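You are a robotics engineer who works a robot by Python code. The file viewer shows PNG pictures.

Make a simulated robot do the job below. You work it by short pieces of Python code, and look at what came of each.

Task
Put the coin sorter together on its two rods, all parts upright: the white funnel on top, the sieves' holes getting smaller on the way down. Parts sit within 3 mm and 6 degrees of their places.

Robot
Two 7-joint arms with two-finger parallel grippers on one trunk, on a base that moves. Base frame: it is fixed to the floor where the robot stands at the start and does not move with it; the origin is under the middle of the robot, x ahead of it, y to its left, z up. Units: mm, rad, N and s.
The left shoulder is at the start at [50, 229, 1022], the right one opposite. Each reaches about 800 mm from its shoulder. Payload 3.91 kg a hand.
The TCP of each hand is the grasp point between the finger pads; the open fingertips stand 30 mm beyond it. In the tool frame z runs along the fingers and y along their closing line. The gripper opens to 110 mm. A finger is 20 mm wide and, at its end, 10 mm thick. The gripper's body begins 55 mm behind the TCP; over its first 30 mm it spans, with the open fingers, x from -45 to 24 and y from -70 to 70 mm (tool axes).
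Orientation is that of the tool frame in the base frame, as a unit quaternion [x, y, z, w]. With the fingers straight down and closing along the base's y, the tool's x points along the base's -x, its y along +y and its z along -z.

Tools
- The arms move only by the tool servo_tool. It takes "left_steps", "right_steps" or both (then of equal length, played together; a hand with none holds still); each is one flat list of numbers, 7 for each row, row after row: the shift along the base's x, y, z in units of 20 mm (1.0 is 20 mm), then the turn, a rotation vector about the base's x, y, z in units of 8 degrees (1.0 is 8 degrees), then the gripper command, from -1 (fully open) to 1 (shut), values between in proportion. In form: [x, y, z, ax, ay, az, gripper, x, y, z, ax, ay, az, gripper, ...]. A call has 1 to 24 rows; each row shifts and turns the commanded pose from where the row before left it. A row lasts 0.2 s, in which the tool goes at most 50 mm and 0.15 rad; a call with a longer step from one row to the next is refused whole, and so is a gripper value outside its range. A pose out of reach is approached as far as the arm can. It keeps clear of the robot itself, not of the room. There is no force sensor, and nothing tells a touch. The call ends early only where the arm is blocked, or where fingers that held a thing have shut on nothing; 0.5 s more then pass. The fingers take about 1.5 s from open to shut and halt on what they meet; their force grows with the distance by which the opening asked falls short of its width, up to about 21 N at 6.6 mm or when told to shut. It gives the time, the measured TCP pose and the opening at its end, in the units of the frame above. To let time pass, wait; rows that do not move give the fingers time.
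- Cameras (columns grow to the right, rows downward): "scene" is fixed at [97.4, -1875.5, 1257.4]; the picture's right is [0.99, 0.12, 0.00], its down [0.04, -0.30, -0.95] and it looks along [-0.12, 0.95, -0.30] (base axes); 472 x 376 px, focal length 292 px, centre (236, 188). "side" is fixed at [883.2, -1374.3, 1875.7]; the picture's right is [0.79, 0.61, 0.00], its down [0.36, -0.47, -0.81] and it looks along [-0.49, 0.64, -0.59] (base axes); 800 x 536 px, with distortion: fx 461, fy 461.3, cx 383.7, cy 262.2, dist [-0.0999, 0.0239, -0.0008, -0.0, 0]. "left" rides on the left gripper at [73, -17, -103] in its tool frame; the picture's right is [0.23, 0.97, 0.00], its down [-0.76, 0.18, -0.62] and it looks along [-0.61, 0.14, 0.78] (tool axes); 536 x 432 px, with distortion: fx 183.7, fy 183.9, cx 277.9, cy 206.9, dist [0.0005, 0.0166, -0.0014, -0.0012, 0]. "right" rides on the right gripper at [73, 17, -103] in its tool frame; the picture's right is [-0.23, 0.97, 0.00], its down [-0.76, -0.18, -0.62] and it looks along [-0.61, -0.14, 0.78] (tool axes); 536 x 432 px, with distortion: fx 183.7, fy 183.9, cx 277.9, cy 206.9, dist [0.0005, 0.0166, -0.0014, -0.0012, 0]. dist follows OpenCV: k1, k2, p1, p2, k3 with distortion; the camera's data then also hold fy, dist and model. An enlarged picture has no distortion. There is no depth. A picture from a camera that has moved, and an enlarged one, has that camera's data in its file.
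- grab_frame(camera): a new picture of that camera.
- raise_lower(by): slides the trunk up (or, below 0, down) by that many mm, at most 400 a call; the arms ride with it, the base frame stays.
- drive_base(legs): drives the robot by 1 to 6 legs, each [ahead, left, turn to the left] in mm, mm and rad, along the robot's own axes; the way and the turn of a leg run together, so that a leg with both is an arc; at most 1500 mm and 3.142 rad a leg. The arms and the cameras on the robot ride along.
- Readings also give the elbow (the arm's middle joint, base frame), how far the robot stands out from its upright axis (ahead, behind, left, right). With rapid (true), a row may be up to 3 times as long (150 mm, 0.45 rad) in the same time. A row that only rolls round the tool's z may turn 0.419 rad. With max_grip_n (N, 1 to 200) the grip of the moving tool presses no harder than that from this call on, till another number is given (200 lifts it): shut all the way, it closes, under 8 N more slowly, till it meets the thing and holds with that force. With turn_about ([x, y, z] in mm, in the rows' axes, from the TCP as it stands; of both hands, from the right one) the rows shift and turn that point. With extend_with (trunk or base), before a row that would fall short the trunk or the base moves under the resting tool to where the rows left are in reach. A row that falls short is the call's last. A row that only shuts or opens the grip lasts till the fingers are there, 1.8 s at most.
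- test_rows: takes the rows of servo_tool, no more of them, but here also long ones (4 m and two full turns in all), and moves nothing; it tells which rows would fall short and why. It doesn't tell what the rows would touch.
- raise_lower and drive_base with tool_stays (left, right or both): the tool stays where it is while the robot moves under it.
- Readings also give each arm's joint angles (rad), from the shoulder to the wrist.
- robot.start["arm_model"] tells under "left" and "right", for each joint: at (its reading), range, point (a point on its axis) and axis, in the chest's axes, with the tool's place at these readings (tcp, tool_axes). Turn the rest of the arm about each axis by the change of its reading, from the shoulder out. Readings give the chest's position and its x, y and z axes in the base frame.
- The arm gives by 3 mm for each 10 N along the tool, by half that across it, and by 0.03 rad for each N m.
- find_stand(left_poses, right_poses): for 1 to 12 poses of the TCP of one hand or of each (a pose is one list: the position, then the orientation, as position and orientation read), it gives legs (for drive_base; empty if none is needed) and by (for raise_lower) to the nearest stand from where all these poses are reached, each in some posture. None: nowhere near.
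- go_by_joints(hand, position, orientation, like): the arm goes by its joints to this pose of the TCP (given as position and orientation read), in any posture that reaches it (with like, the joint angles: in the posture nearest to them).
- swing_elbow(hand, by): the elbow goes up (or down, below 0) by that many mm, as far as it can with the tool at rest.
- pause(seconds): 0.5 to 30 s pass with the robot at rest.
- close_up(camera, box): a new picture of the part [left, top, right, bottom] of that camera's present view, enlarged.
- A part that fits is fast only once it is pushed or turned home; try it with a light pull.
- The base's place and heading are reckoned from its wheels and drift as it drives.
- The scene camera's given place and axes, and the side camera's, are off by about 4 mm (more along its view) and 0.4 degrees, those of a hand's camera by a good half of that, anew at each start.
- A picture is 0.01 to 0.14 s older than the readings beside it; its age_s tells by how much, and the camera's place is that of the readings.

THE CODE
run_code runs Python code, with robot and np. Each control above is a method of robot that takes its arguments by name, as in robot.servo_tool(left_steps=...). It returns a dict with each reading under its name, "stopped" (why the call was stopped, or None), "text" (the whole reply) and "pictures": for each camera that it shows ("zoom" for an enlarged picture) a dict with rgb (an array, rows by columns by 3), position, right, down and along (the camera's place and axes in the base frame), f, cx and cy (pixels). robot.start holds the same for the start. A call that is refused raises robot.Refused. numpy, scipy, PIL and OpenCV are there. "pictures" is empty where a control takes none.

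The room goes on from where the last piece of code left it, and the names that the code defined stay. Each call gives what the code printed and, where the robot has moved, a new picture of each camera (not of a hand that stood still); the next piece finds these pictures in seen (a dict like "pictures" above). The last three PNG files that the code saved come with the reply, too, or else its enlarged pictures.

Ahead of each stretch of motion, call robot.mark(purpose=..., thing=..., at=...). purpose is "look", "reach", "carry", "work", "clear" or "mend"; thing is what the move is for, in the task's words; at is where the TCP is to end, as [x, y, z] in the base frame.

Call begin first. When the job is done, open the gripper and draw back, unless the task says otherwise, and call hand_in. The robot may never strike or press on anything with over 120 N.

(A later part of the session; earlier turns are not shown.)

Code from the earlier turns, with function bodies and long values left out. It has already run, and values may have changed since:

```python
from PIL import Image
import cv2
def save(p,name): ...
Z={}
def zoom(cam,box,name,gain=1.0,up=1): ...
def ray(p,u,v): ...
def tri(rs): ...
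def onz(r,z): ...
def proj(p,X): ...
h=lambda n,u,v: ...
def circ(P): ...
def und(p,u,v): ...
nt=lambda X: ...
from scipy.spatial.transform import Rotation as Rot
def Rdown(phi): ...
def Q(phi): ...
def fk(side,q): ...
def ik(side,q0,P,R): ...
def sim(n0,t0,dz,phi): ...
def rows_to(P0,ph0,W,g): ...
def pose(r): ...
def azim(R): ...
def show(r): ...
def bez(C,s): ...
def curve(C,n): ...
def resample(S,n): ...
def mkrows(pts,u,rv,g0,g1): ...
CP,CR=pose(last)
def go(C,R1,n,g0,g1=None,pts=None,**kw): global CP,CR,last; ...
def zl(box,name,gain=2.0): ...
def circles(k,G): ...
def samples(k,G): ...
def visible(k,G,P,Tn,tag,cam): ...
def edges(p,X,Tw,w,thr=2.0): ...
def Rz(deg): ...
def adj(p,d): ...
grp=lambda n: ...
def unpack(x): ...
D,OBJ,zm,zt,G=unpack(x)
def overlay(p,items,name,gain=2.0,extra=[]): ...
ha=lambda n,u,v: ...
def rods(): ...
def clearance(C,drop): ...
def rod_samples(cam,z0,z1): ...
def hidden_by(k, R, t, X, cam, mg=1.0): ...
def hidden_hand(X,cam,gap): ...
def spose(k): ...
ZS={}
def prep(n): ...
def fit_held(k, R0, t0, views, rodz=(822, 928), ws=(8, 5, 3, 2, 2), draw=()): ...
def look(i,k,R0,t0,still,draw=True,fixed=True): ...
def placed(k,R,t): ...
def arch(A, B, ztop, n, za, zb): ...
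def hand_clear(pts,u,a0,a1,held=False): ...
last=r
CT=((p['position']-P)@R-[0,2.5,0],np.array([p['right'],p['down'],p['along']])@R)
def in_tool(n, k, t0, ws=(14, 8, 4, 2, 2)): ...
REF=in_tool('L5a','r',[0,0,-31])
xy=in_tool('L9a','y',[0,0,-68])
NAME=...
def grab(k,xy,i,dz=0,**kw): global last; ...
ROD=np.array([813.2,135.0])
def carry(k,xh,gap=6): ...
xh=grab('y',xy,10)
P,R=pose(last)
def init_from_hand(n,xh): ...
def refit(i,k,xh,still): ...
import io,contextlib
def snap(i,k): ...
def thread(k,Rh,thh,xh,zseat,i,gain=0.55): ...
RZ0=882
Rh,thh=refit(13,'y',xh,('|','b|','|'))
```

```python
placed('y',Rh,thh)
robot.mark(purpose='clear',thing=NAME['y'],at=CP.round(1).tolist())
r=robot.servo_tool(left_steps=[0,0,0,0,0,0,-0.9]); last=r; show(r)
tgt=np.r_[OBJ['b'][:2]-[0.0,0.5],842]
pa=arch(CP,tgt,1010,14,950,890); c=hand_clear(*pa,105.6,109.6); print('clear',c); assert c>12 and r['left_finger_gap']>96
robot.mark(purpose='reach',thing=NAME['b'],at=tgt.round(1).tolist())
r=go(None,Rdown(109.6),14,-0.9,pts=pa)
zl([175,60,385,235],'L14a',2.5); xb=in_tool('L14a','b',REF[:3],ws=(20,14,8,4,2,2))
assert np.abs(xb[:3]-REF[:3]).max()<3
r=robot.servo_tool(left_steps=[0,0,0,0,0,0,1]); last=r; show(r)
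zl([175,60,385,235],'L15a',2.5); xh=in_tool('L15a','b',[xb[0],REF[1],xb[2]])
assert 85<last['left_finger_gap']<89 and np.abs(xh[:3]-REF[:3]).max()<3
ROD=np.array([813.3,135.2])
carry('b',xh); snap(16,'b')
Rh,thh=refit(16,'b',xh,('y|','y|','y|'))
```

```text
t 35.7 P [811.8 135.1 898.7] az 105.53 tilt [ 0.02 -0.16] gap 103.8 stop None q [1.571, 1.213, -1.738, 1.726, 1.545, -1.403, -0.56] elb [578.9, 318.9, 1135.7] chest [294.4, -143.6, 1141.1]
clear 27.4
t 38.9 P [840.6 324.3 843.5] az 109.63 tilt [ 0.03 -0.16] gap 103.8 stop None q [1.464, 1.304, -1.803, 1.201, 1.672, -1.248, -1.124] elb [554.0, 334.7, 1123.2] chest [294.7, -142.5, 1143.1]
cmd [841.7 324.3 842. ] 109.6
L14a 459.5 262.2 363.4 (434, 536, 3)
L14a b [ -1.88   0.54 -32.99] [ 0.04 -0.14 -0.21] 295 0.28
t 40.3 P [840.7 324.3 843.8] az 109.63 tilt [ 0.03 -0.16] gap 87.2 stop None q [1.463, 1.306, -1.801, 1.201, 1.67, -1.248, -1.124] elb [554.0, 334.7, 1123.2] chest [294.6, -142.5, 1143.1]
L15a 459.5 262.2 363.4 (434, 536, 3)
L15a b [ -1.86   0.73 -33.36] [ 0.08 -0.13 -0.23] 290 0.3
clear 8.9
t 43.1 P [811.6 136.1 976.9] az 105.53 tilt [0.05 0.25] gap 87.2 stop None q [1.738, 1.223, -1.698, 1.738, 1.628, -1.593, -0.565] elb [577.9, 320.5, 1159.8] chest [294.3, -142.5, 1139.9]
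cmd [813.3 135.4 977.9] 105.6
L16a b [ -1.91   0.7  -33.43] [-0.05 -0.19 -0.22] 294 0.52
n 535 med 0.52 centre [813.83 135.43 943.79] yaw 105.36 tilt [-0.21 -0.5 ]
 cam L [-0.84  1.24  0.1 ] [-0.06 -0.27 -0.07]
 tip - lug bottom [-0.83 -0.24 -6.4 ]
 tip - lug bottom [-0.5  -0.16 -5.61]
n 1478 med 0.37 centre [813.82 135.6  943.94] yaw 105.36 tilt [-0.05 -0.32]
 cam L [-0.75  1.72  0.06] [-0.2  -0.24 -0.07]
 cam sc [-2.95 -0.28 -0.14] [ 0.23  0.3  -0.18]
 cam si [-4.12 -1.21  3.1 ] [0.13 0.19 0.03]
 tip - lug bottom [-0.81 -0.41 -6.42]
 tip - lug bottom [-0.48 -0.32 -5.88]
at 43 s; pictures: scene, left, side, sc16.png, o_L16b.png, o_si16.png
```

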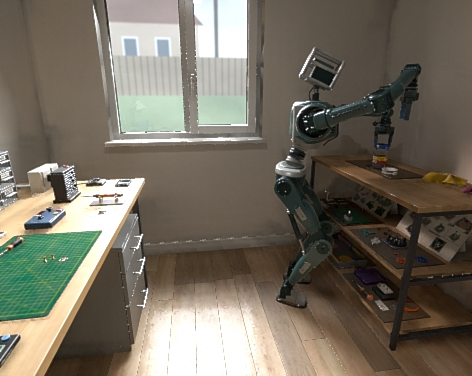

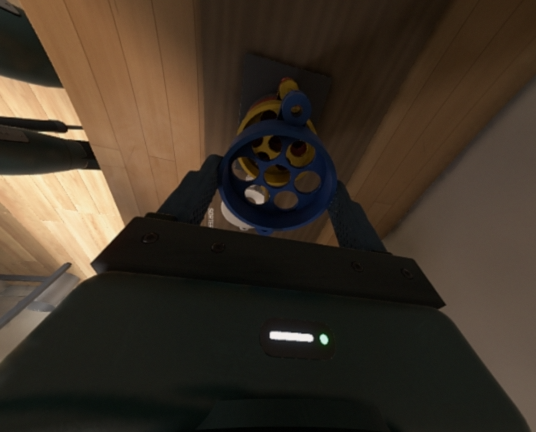

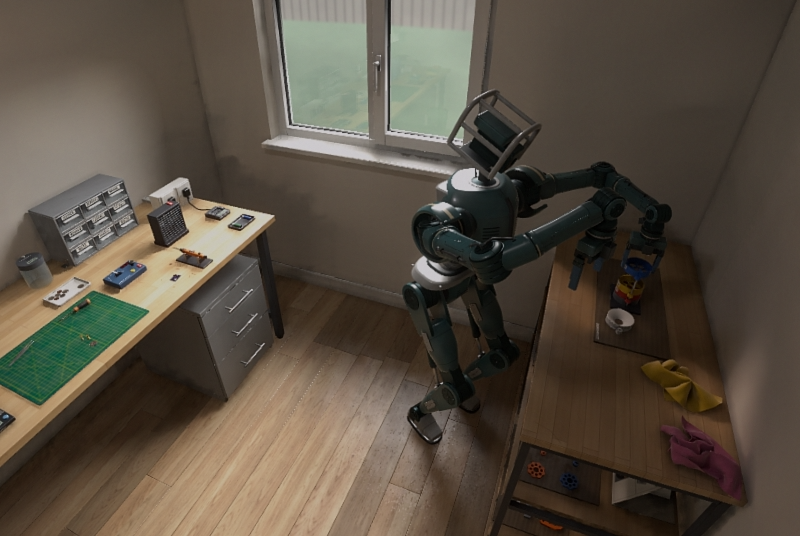

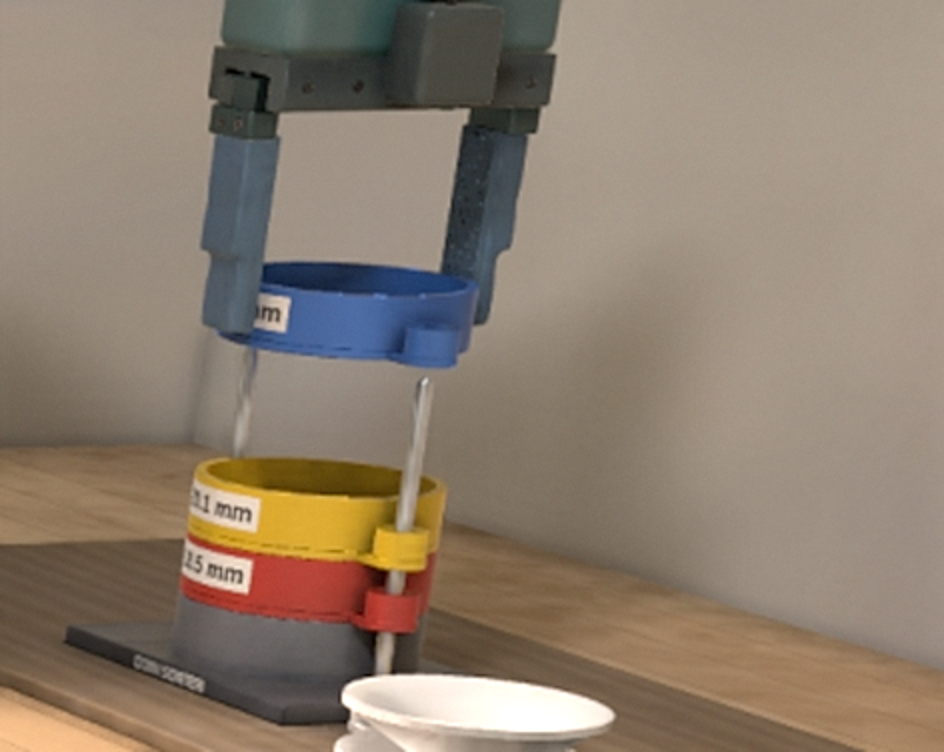

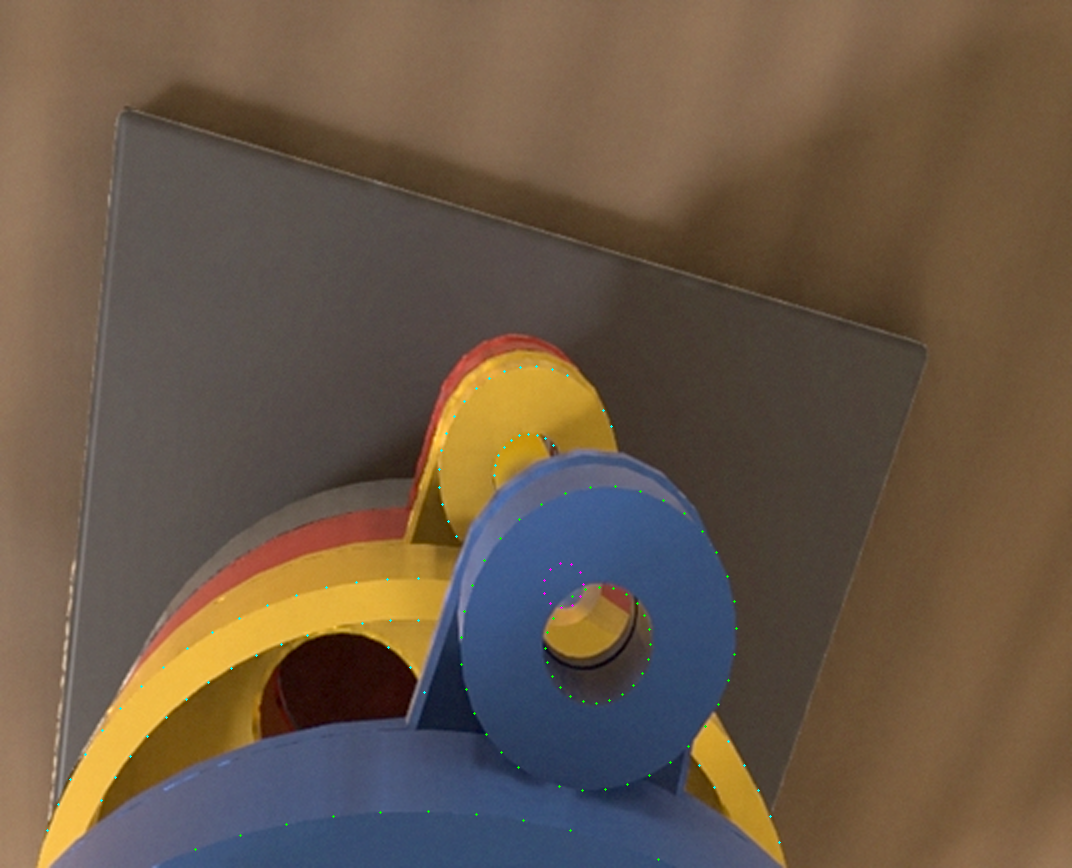

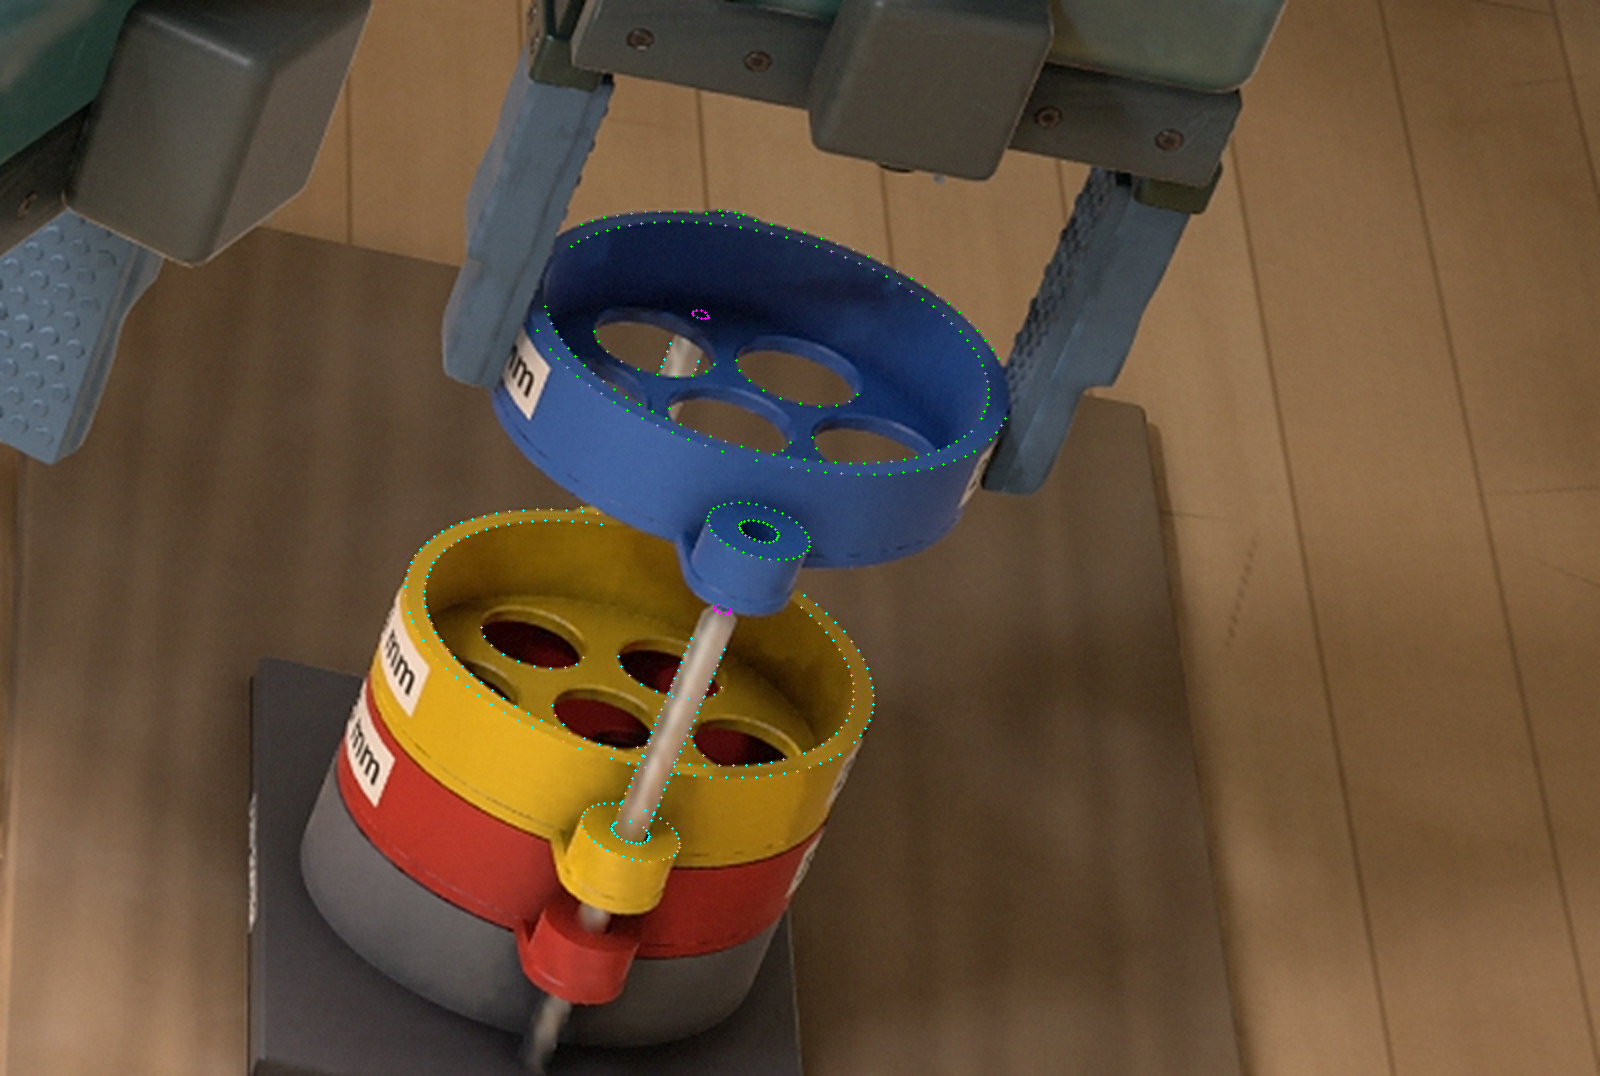

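```python
thread('b',Rh,thh,xh,ZS['y']+24,17)
RZ0=906
Rh,thh=refit(18,'b',xh,('|','|','|'))
# funnel's profile, for the grip
p=zoom('scene',[378,164,420,182],'scw',1.1,2); pa_=adj(p,D['sc'])
a=cv2.resize(np.array(Image.open('scw.png')),None,fx=1.5,fy=1.5,interpolation=cv2.INTER_CUBIC)
for z in (807.5,810.5,828.5,831.4):
    for an in np.linspace(np.pi*0.85,np.pi*1.85,25):
        u,v=proj(pa_,np.r_[OBJ['w'][:2]+44.1*np.array([np.cos(an),np.sin(an)]),z]); cv2.circle(a,(int(u*3),int(v*3)),1,(255,0,0),-1)
Image.fromarray(a).save('scw.png')
```

```text
t 44.4 P [810.4 134.8 963.4] az 105.53 tilt [0.05 0.25] gap 87.2 stop None q [1.712, 1.227, -1.705, 1.744, 1.613, -1.562, -0.564] elb [574.5, 320.1, 1156.9] chest [294.2, -142.6, 1139.9]
cmd [812.9 135.2 963.7] 105.71
L17a b [ -1.9    0.71 -33.42] [ 0.01 -0.19 -0.23] 292 0.52
t 45.5 P [811.5 135.3 923.2] az 105.53 tilt [0.23 0.11] gap 87.2 stop None q [1.628, 1.229, -1.728, 1.745, 1.569, -1.463, -0.562] elb [575.9, 318.5, 1146.2] chest [294.4, -142.7, 1139.9]
cmd [812.9 135.2 924. ] 105.71
L18a b [ -1.98   0.7  -33.48] [ 0.03 -0.07 -0.23] 280 0.5
n 364 med 0.48 centre [812.86 135.42 890.45] yaw 105.38 tilt [-0.06 -0.1 ]
 cam L [ 1.26  1.29 -0.09] [-0.03 -0.18 -0.05]
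 tip - lug bottom [ 0.16 -0.21 47.26]
 tip - lug bottom [ 0.46 -0.13 47.42]
n 789 med 0.35 centre [812.84 135.39 890.85] yaw 105.33 tilt [-0.23  0.  ]
 cam L [0.92 1.55 0.09] [-0.13 -0.34 -0.09]
 cam sc [-2.94 -0.29 -0.11] [ 0.22  0.3  -0.18]
 cam si [-4.05 -1.22  3.07] [0.12 0.18 0.05]
 tip - lug bottom [ 0.12 -0.19 47.  ]
 tip - lug bottom [ 0.51 -0.09 46.89]
scw 3276.7 -1595.8 356.6 (376, 472, 3)
at 45 s; pictures: scene, left, side, o_L18b.png, o_si18.png, scw.png
```

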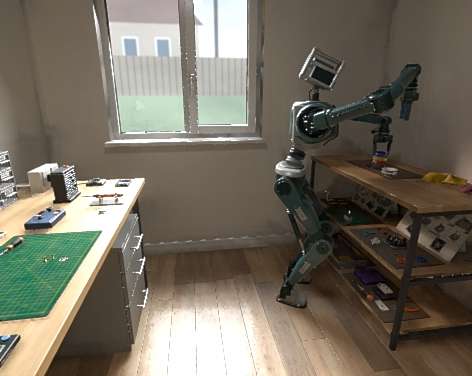

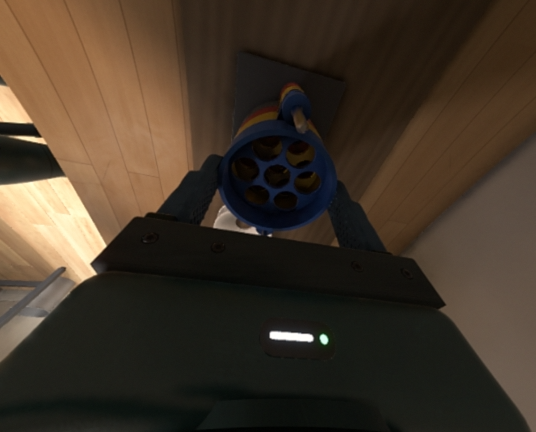

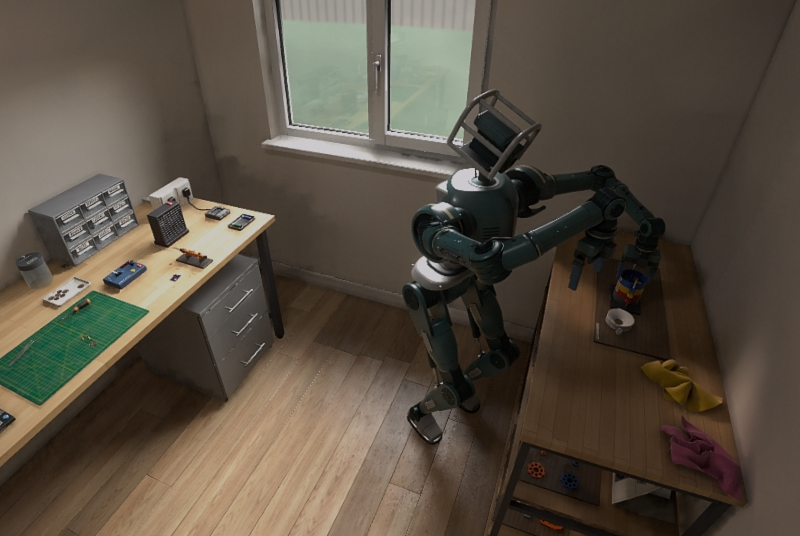

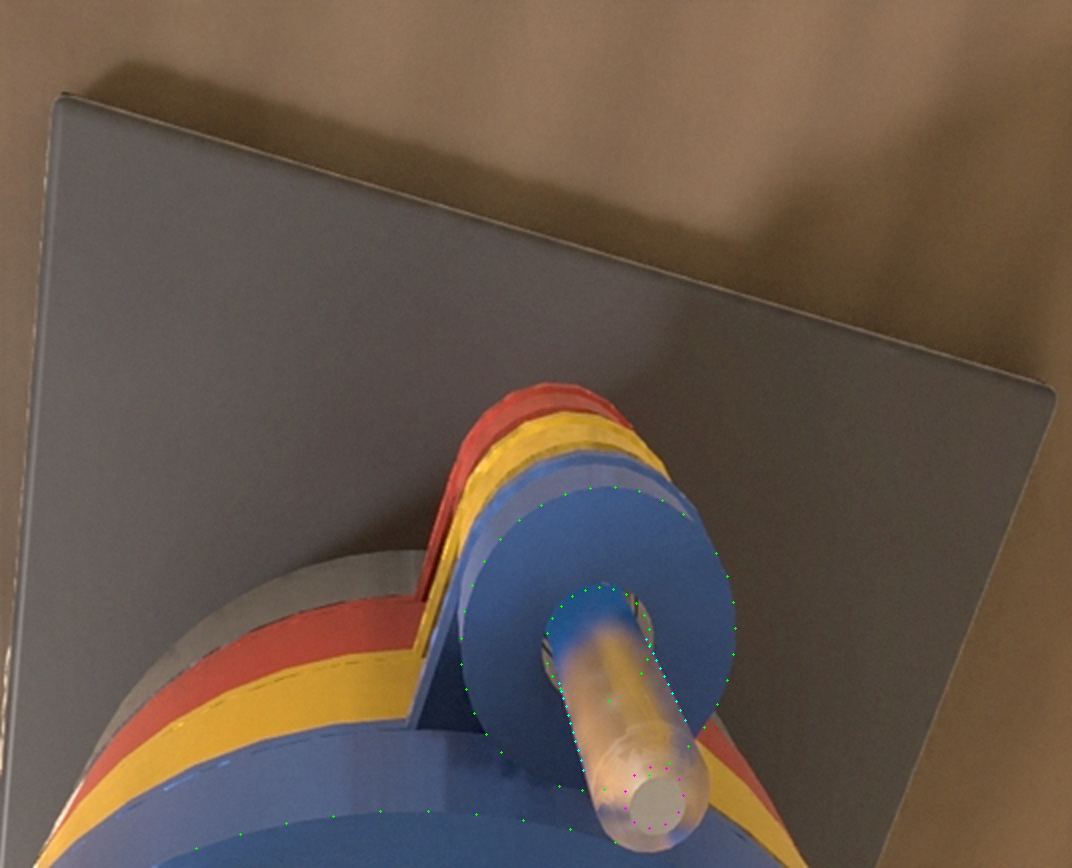

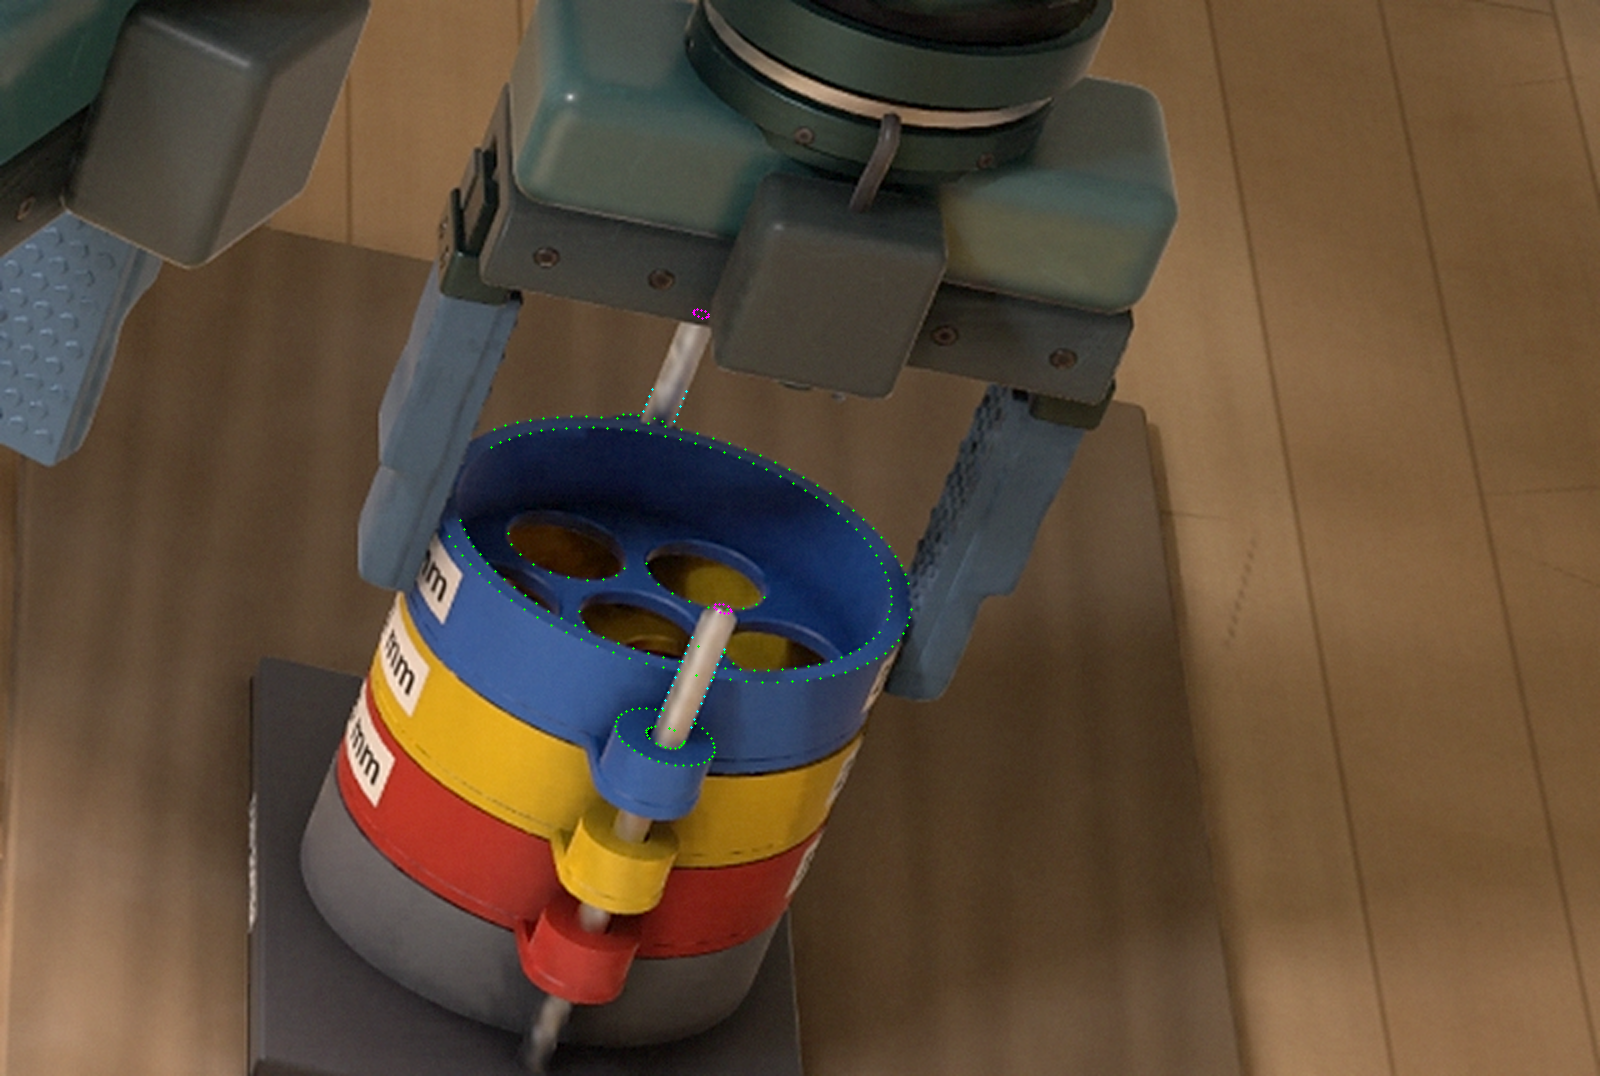

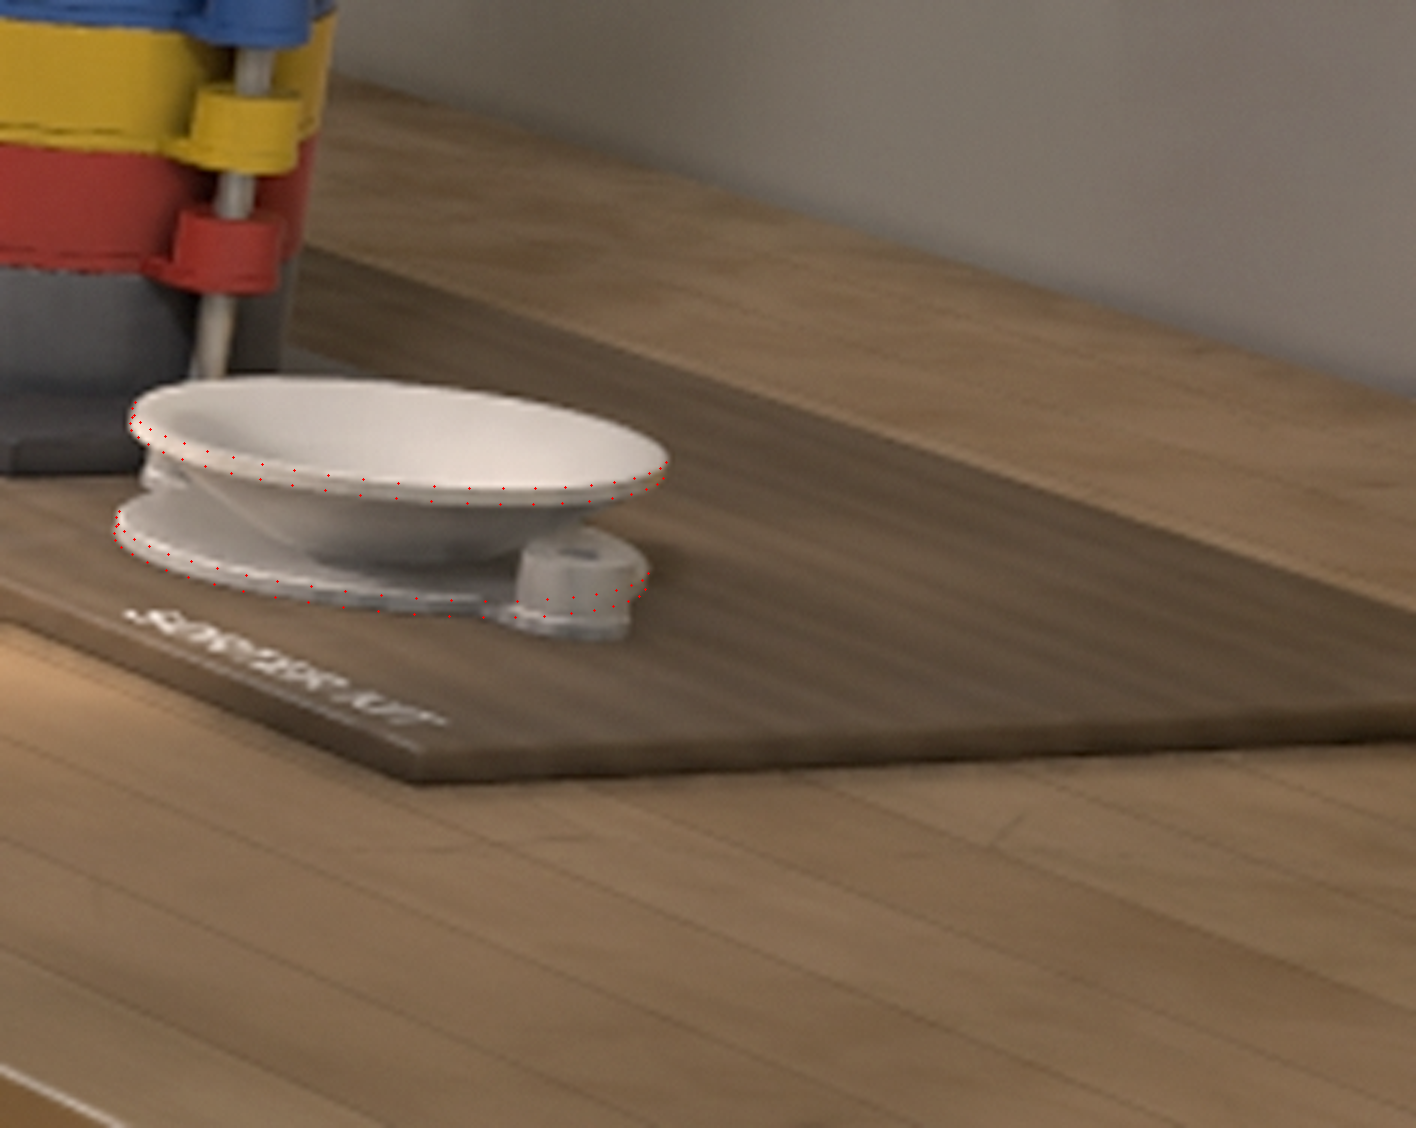

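```python
placed('b',Rh,np.r_[thh[:2],890.6])
robot.mark(purpose='clear',thing=NAME['b'],at=CP.round(1).tolist())
r=robot.servo_tool(left_steps=[0,0,0,0,0,0,-0.9]); last=r; show(r)
tgt=np.r_[OBJ['w'][:2]-[0.0,1.0],839]
pa=arch(CP,tgt,1008,13,960,915); c=hand_clear(*pa,105.6,105.6); print('clear',c); assert c>12 and r['left_finger_gap']>96
robot.mark(purpose='reach',thing=NAME['w'],at=tgt.round(1).tolist())
r=go(None,Rdown(105.65),13,-0.9,pts=pa)
zl([175,60,385,235],'L19a',1.3); xw=in_tool('L19a','w',[-1,0.6,-28.5],ws=(20,14,8,4,2,2))
zoom('scene',[365,140,420,184],'sc19',1.5,2);zoom('side',[590,285,670,347],'si19',2.0,2);
```

```text
t 46.0 P [810.3 135.8 923.8] az 105.53 tilt [0.23 0.11] gap 104.2 stop None q [1.628, 1.234, -1.728, 1.749, 1.569, -1.463, -0.562] elb [571.6, 322.7, 1144.1] chest [294.2, -142.5, 1139.9]
clear 41.1
t 48.9 P [827.3  -5.5 837.7] az 105.53 tilt [0.14 0.18] gap 104.2 stop None q [1.457, 0.822, -1.768, 1.6, 1.478, -1.292, -0.279] elb [660.1, 228.1, 1112.9] chest [294.3, -142.5, 1140.4]
cmd [828.9  -5.2 839. ] 105.65
L19a 459.5 262.2 363.4 (434, 536, 3)
L19a w [ -1.08   0.37 -27.91] [ 0.15 -0.09 -0.08] 134 0.2
sc19 2491.6 -1101.4 410.2 (376, 472, 3)
si19 3800.7 -1698.3 -192.6 (538, 800, 3)
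at 49 s; pictures: scene, left, side, L19a.png, sc19.png, si19.png
```

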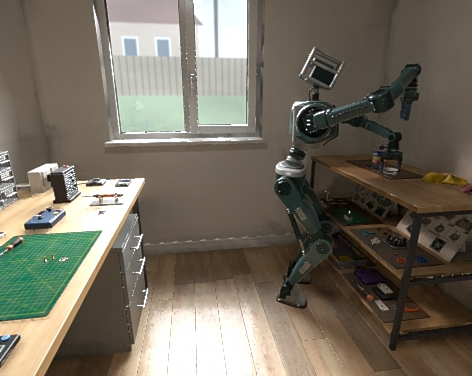

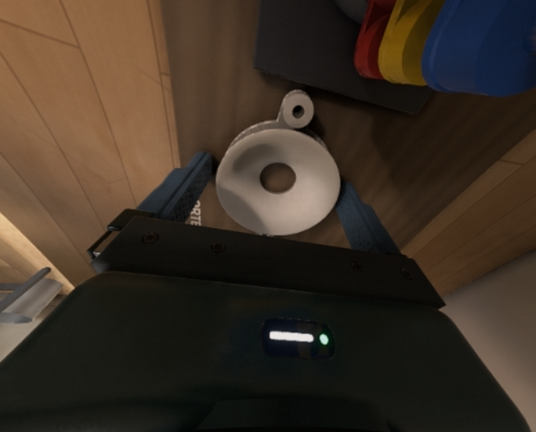

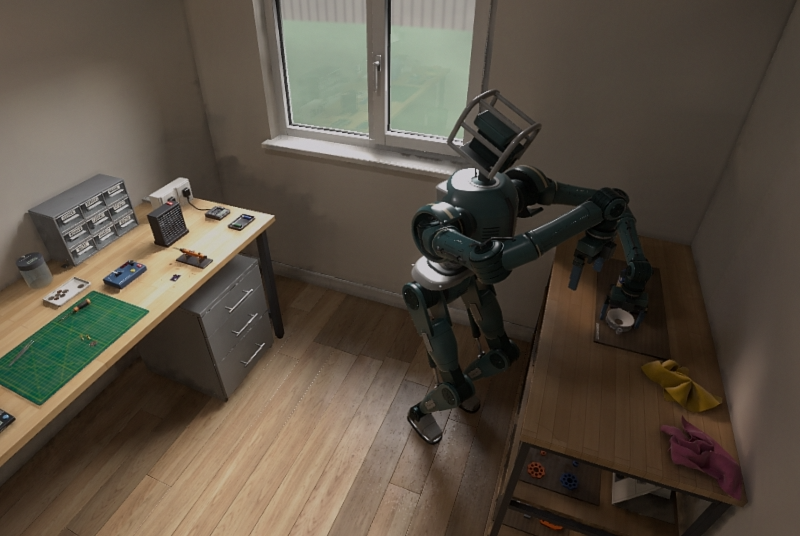

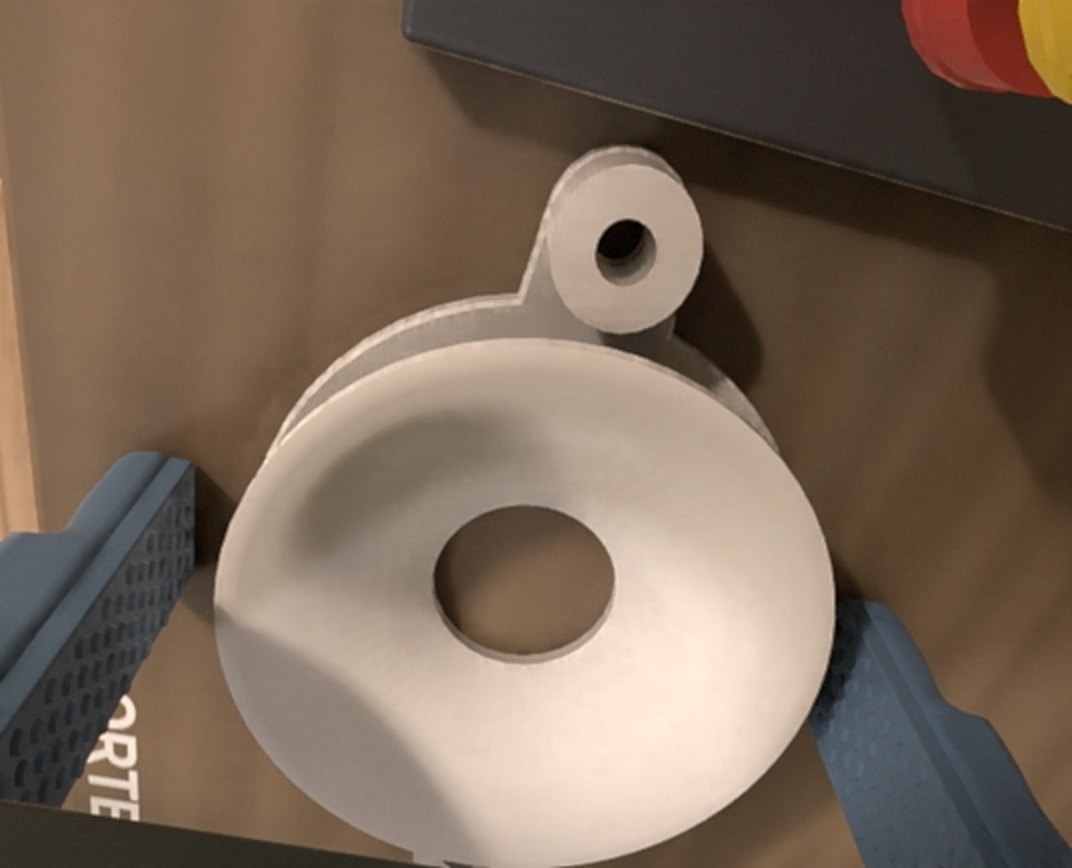

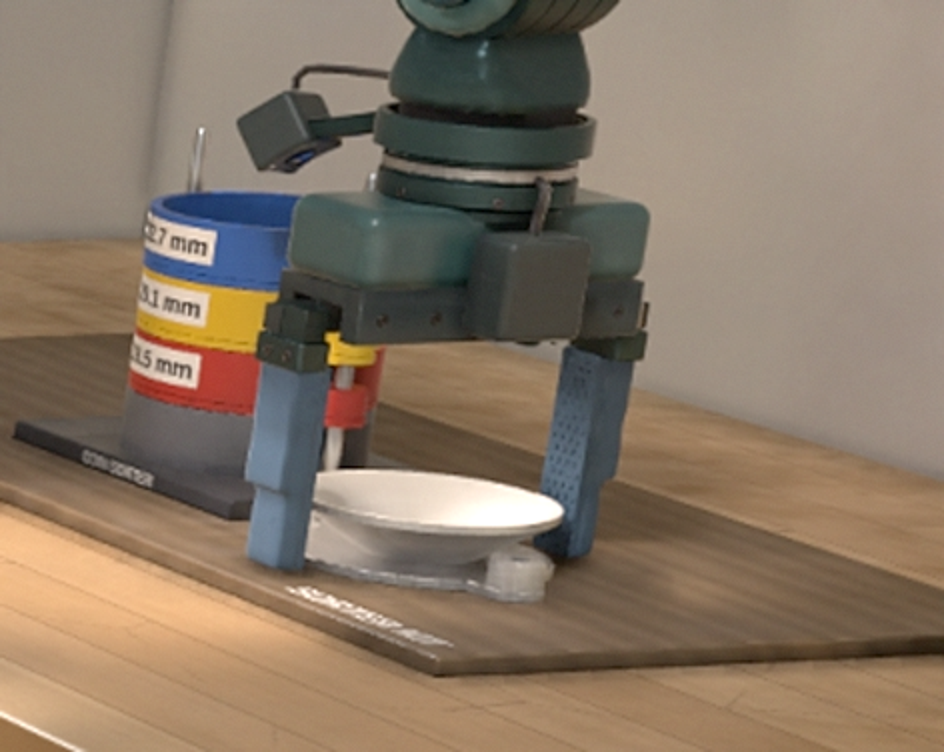

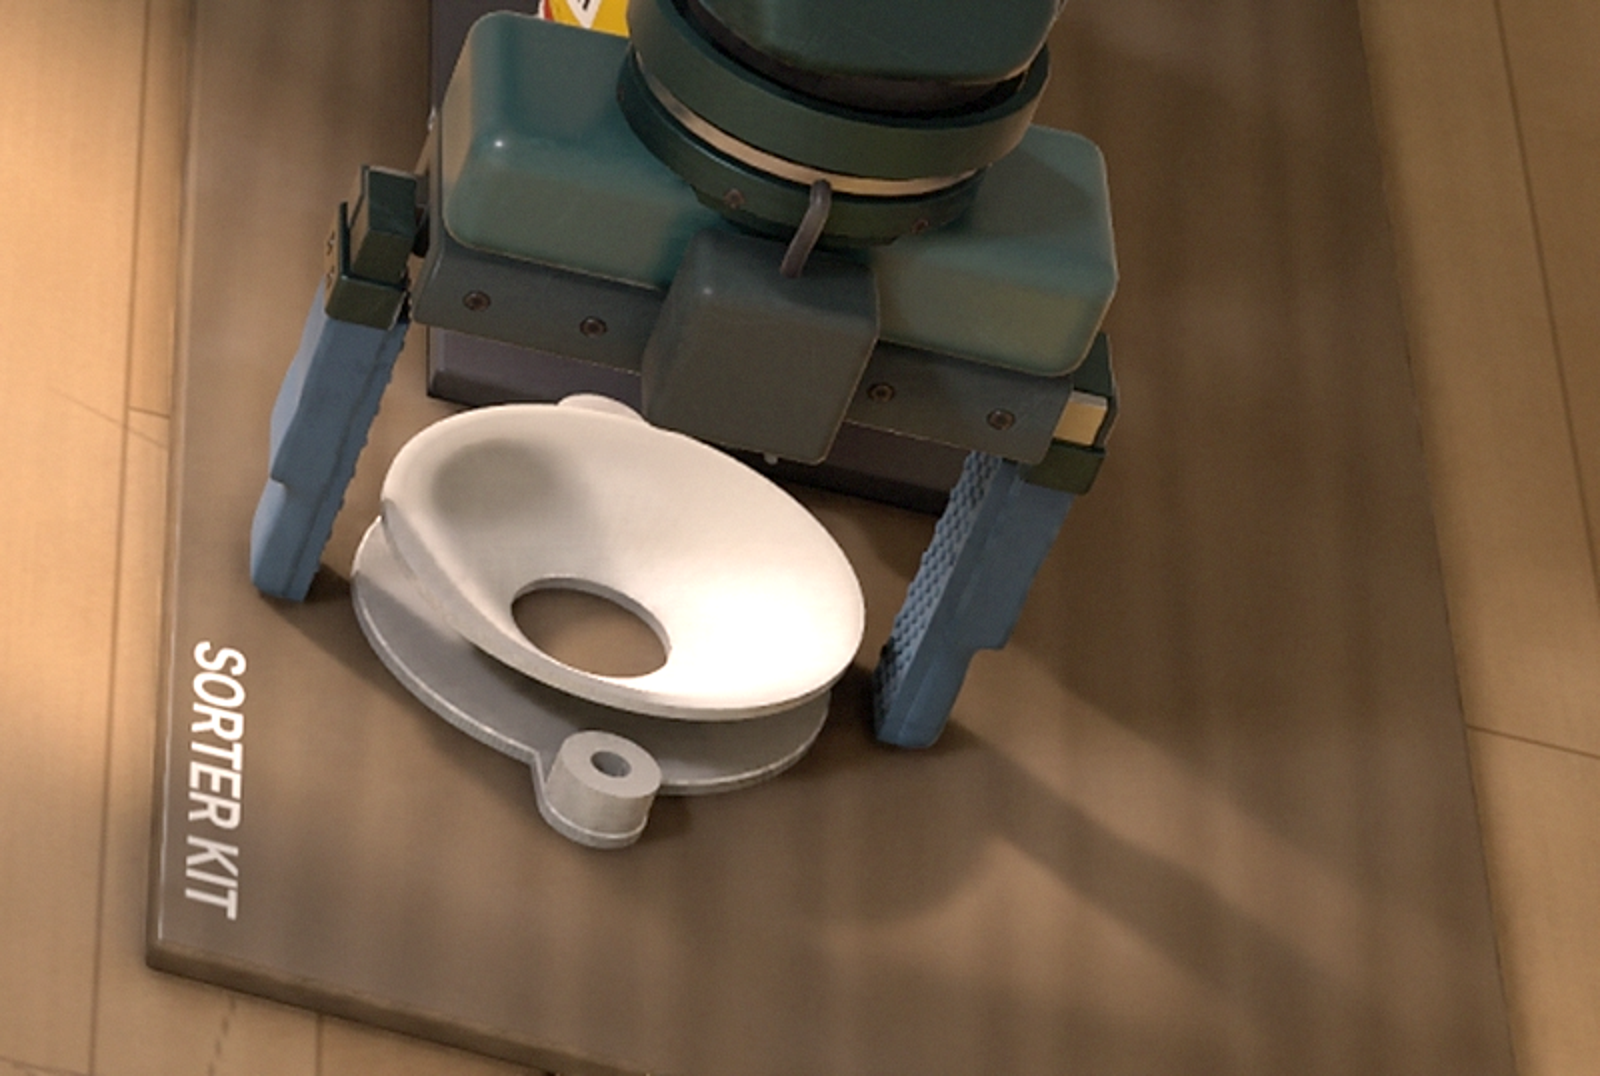

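```python
r=robot.servo_tool(left_steps=[0,0,0,0,0,0,1]); last=r; show(r)
zl([175,60,385,235],'L20a',1.3); xh=in_tool('L20a','w',[xw[0],REF[1],xw[2]])
assert 84<last['left_finger_gap']<89 and np.abs(xh[:3]-xw[:3]).max()<1.5 and np.degrees(np.abs(xh[3:])).max()<1.2
d=Rz(105.6)@(xh[:3]-REF[:3]); tgt=np.r_[np.array([813.4,135.4])-d[:2],969.0+6.5-d[2]]; az=105.65-np.degrees(xh[5]-REF[5])
pa=arch(CP,tgt,1008,13,945,980); c=hand_clear(*pa,105.6,az,True); print('clear',c); assert c>3
robot.mark(purpose='carry',thing=NAME['w'],at=tgt.round(1).tolist())
r=go(None,Rdown(az),13,1,pts=pa); snap(21,'w')
Rh,thh=refit(21,'w',xh,('b|','b|','b|'))
```

```text
t 50.1 P [827.4  -5.8 838.2] az 105.53 tilt [0.23 0.11] gap 87.1 stop None q [1.478, 0.82, -1.799, 1.6, 1.492, -1.276, -0.276] elb [660.9, 226.4, 1117.9] chest [294.4, -142.8, 1142.2]
L20a 459.5 262.2 363.4 (434, 536, 3)
L20a w [ -0.72   0.78 -28.45] [ 0.21 -0.15 -0.13] 138 0.23
clear 4.5
t 53.1 P [810.3 133.2 973. ] az 105.53 tilt [0.23 0.11] gap 87.1 stop None q [1.719, 1.227, -1.688, 1.745, 1.621, -1.581, -0.56] elb [574.0, 322.1, 1155.6] chest [294.9, -143.3, 1141.0]
cmd [813.8 134.5 973.5] 105.55
L21a w [ -0.78   0.77 -28.54] [ 0.25 -0.06 -0.14] 131 0.28
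n 269 med 0.38 centre [813.13 135.31 943.98] yaw 105.46 tilt [0.01 0.1 ]
 cam L [ 0.7   1.82 -0.8 ] [-0.01 -0.15 -0.07]
 tip - lug bottom [-0.03 -0.07 -6.1 ]
 tip - lug bottom [ 0.12 -0.03 -6.28]
n 876 med 0.34 centre [813.05 135.38 944.53] yaw 105.41 tilt [0.23 0.05]
 cam L [ 0.9   1.94 -0.28] [-0.02 -0.08 -0.14]
 cam sc [-2.95 -0.3  -0.12] [ 0.22  0.29 -0.18]
 cam si [-4.22 -1.29  3.11] [0.12 0.23 0.  ]
 tip - lug bottom [ 0.01 -0.16 -6.75]
 tip - lug bottom [ 0.26 -0.09 -6.73]
at 53 s; pictures: scene, left, side, sc21.png, o_L21b.png, o_si21.png
```

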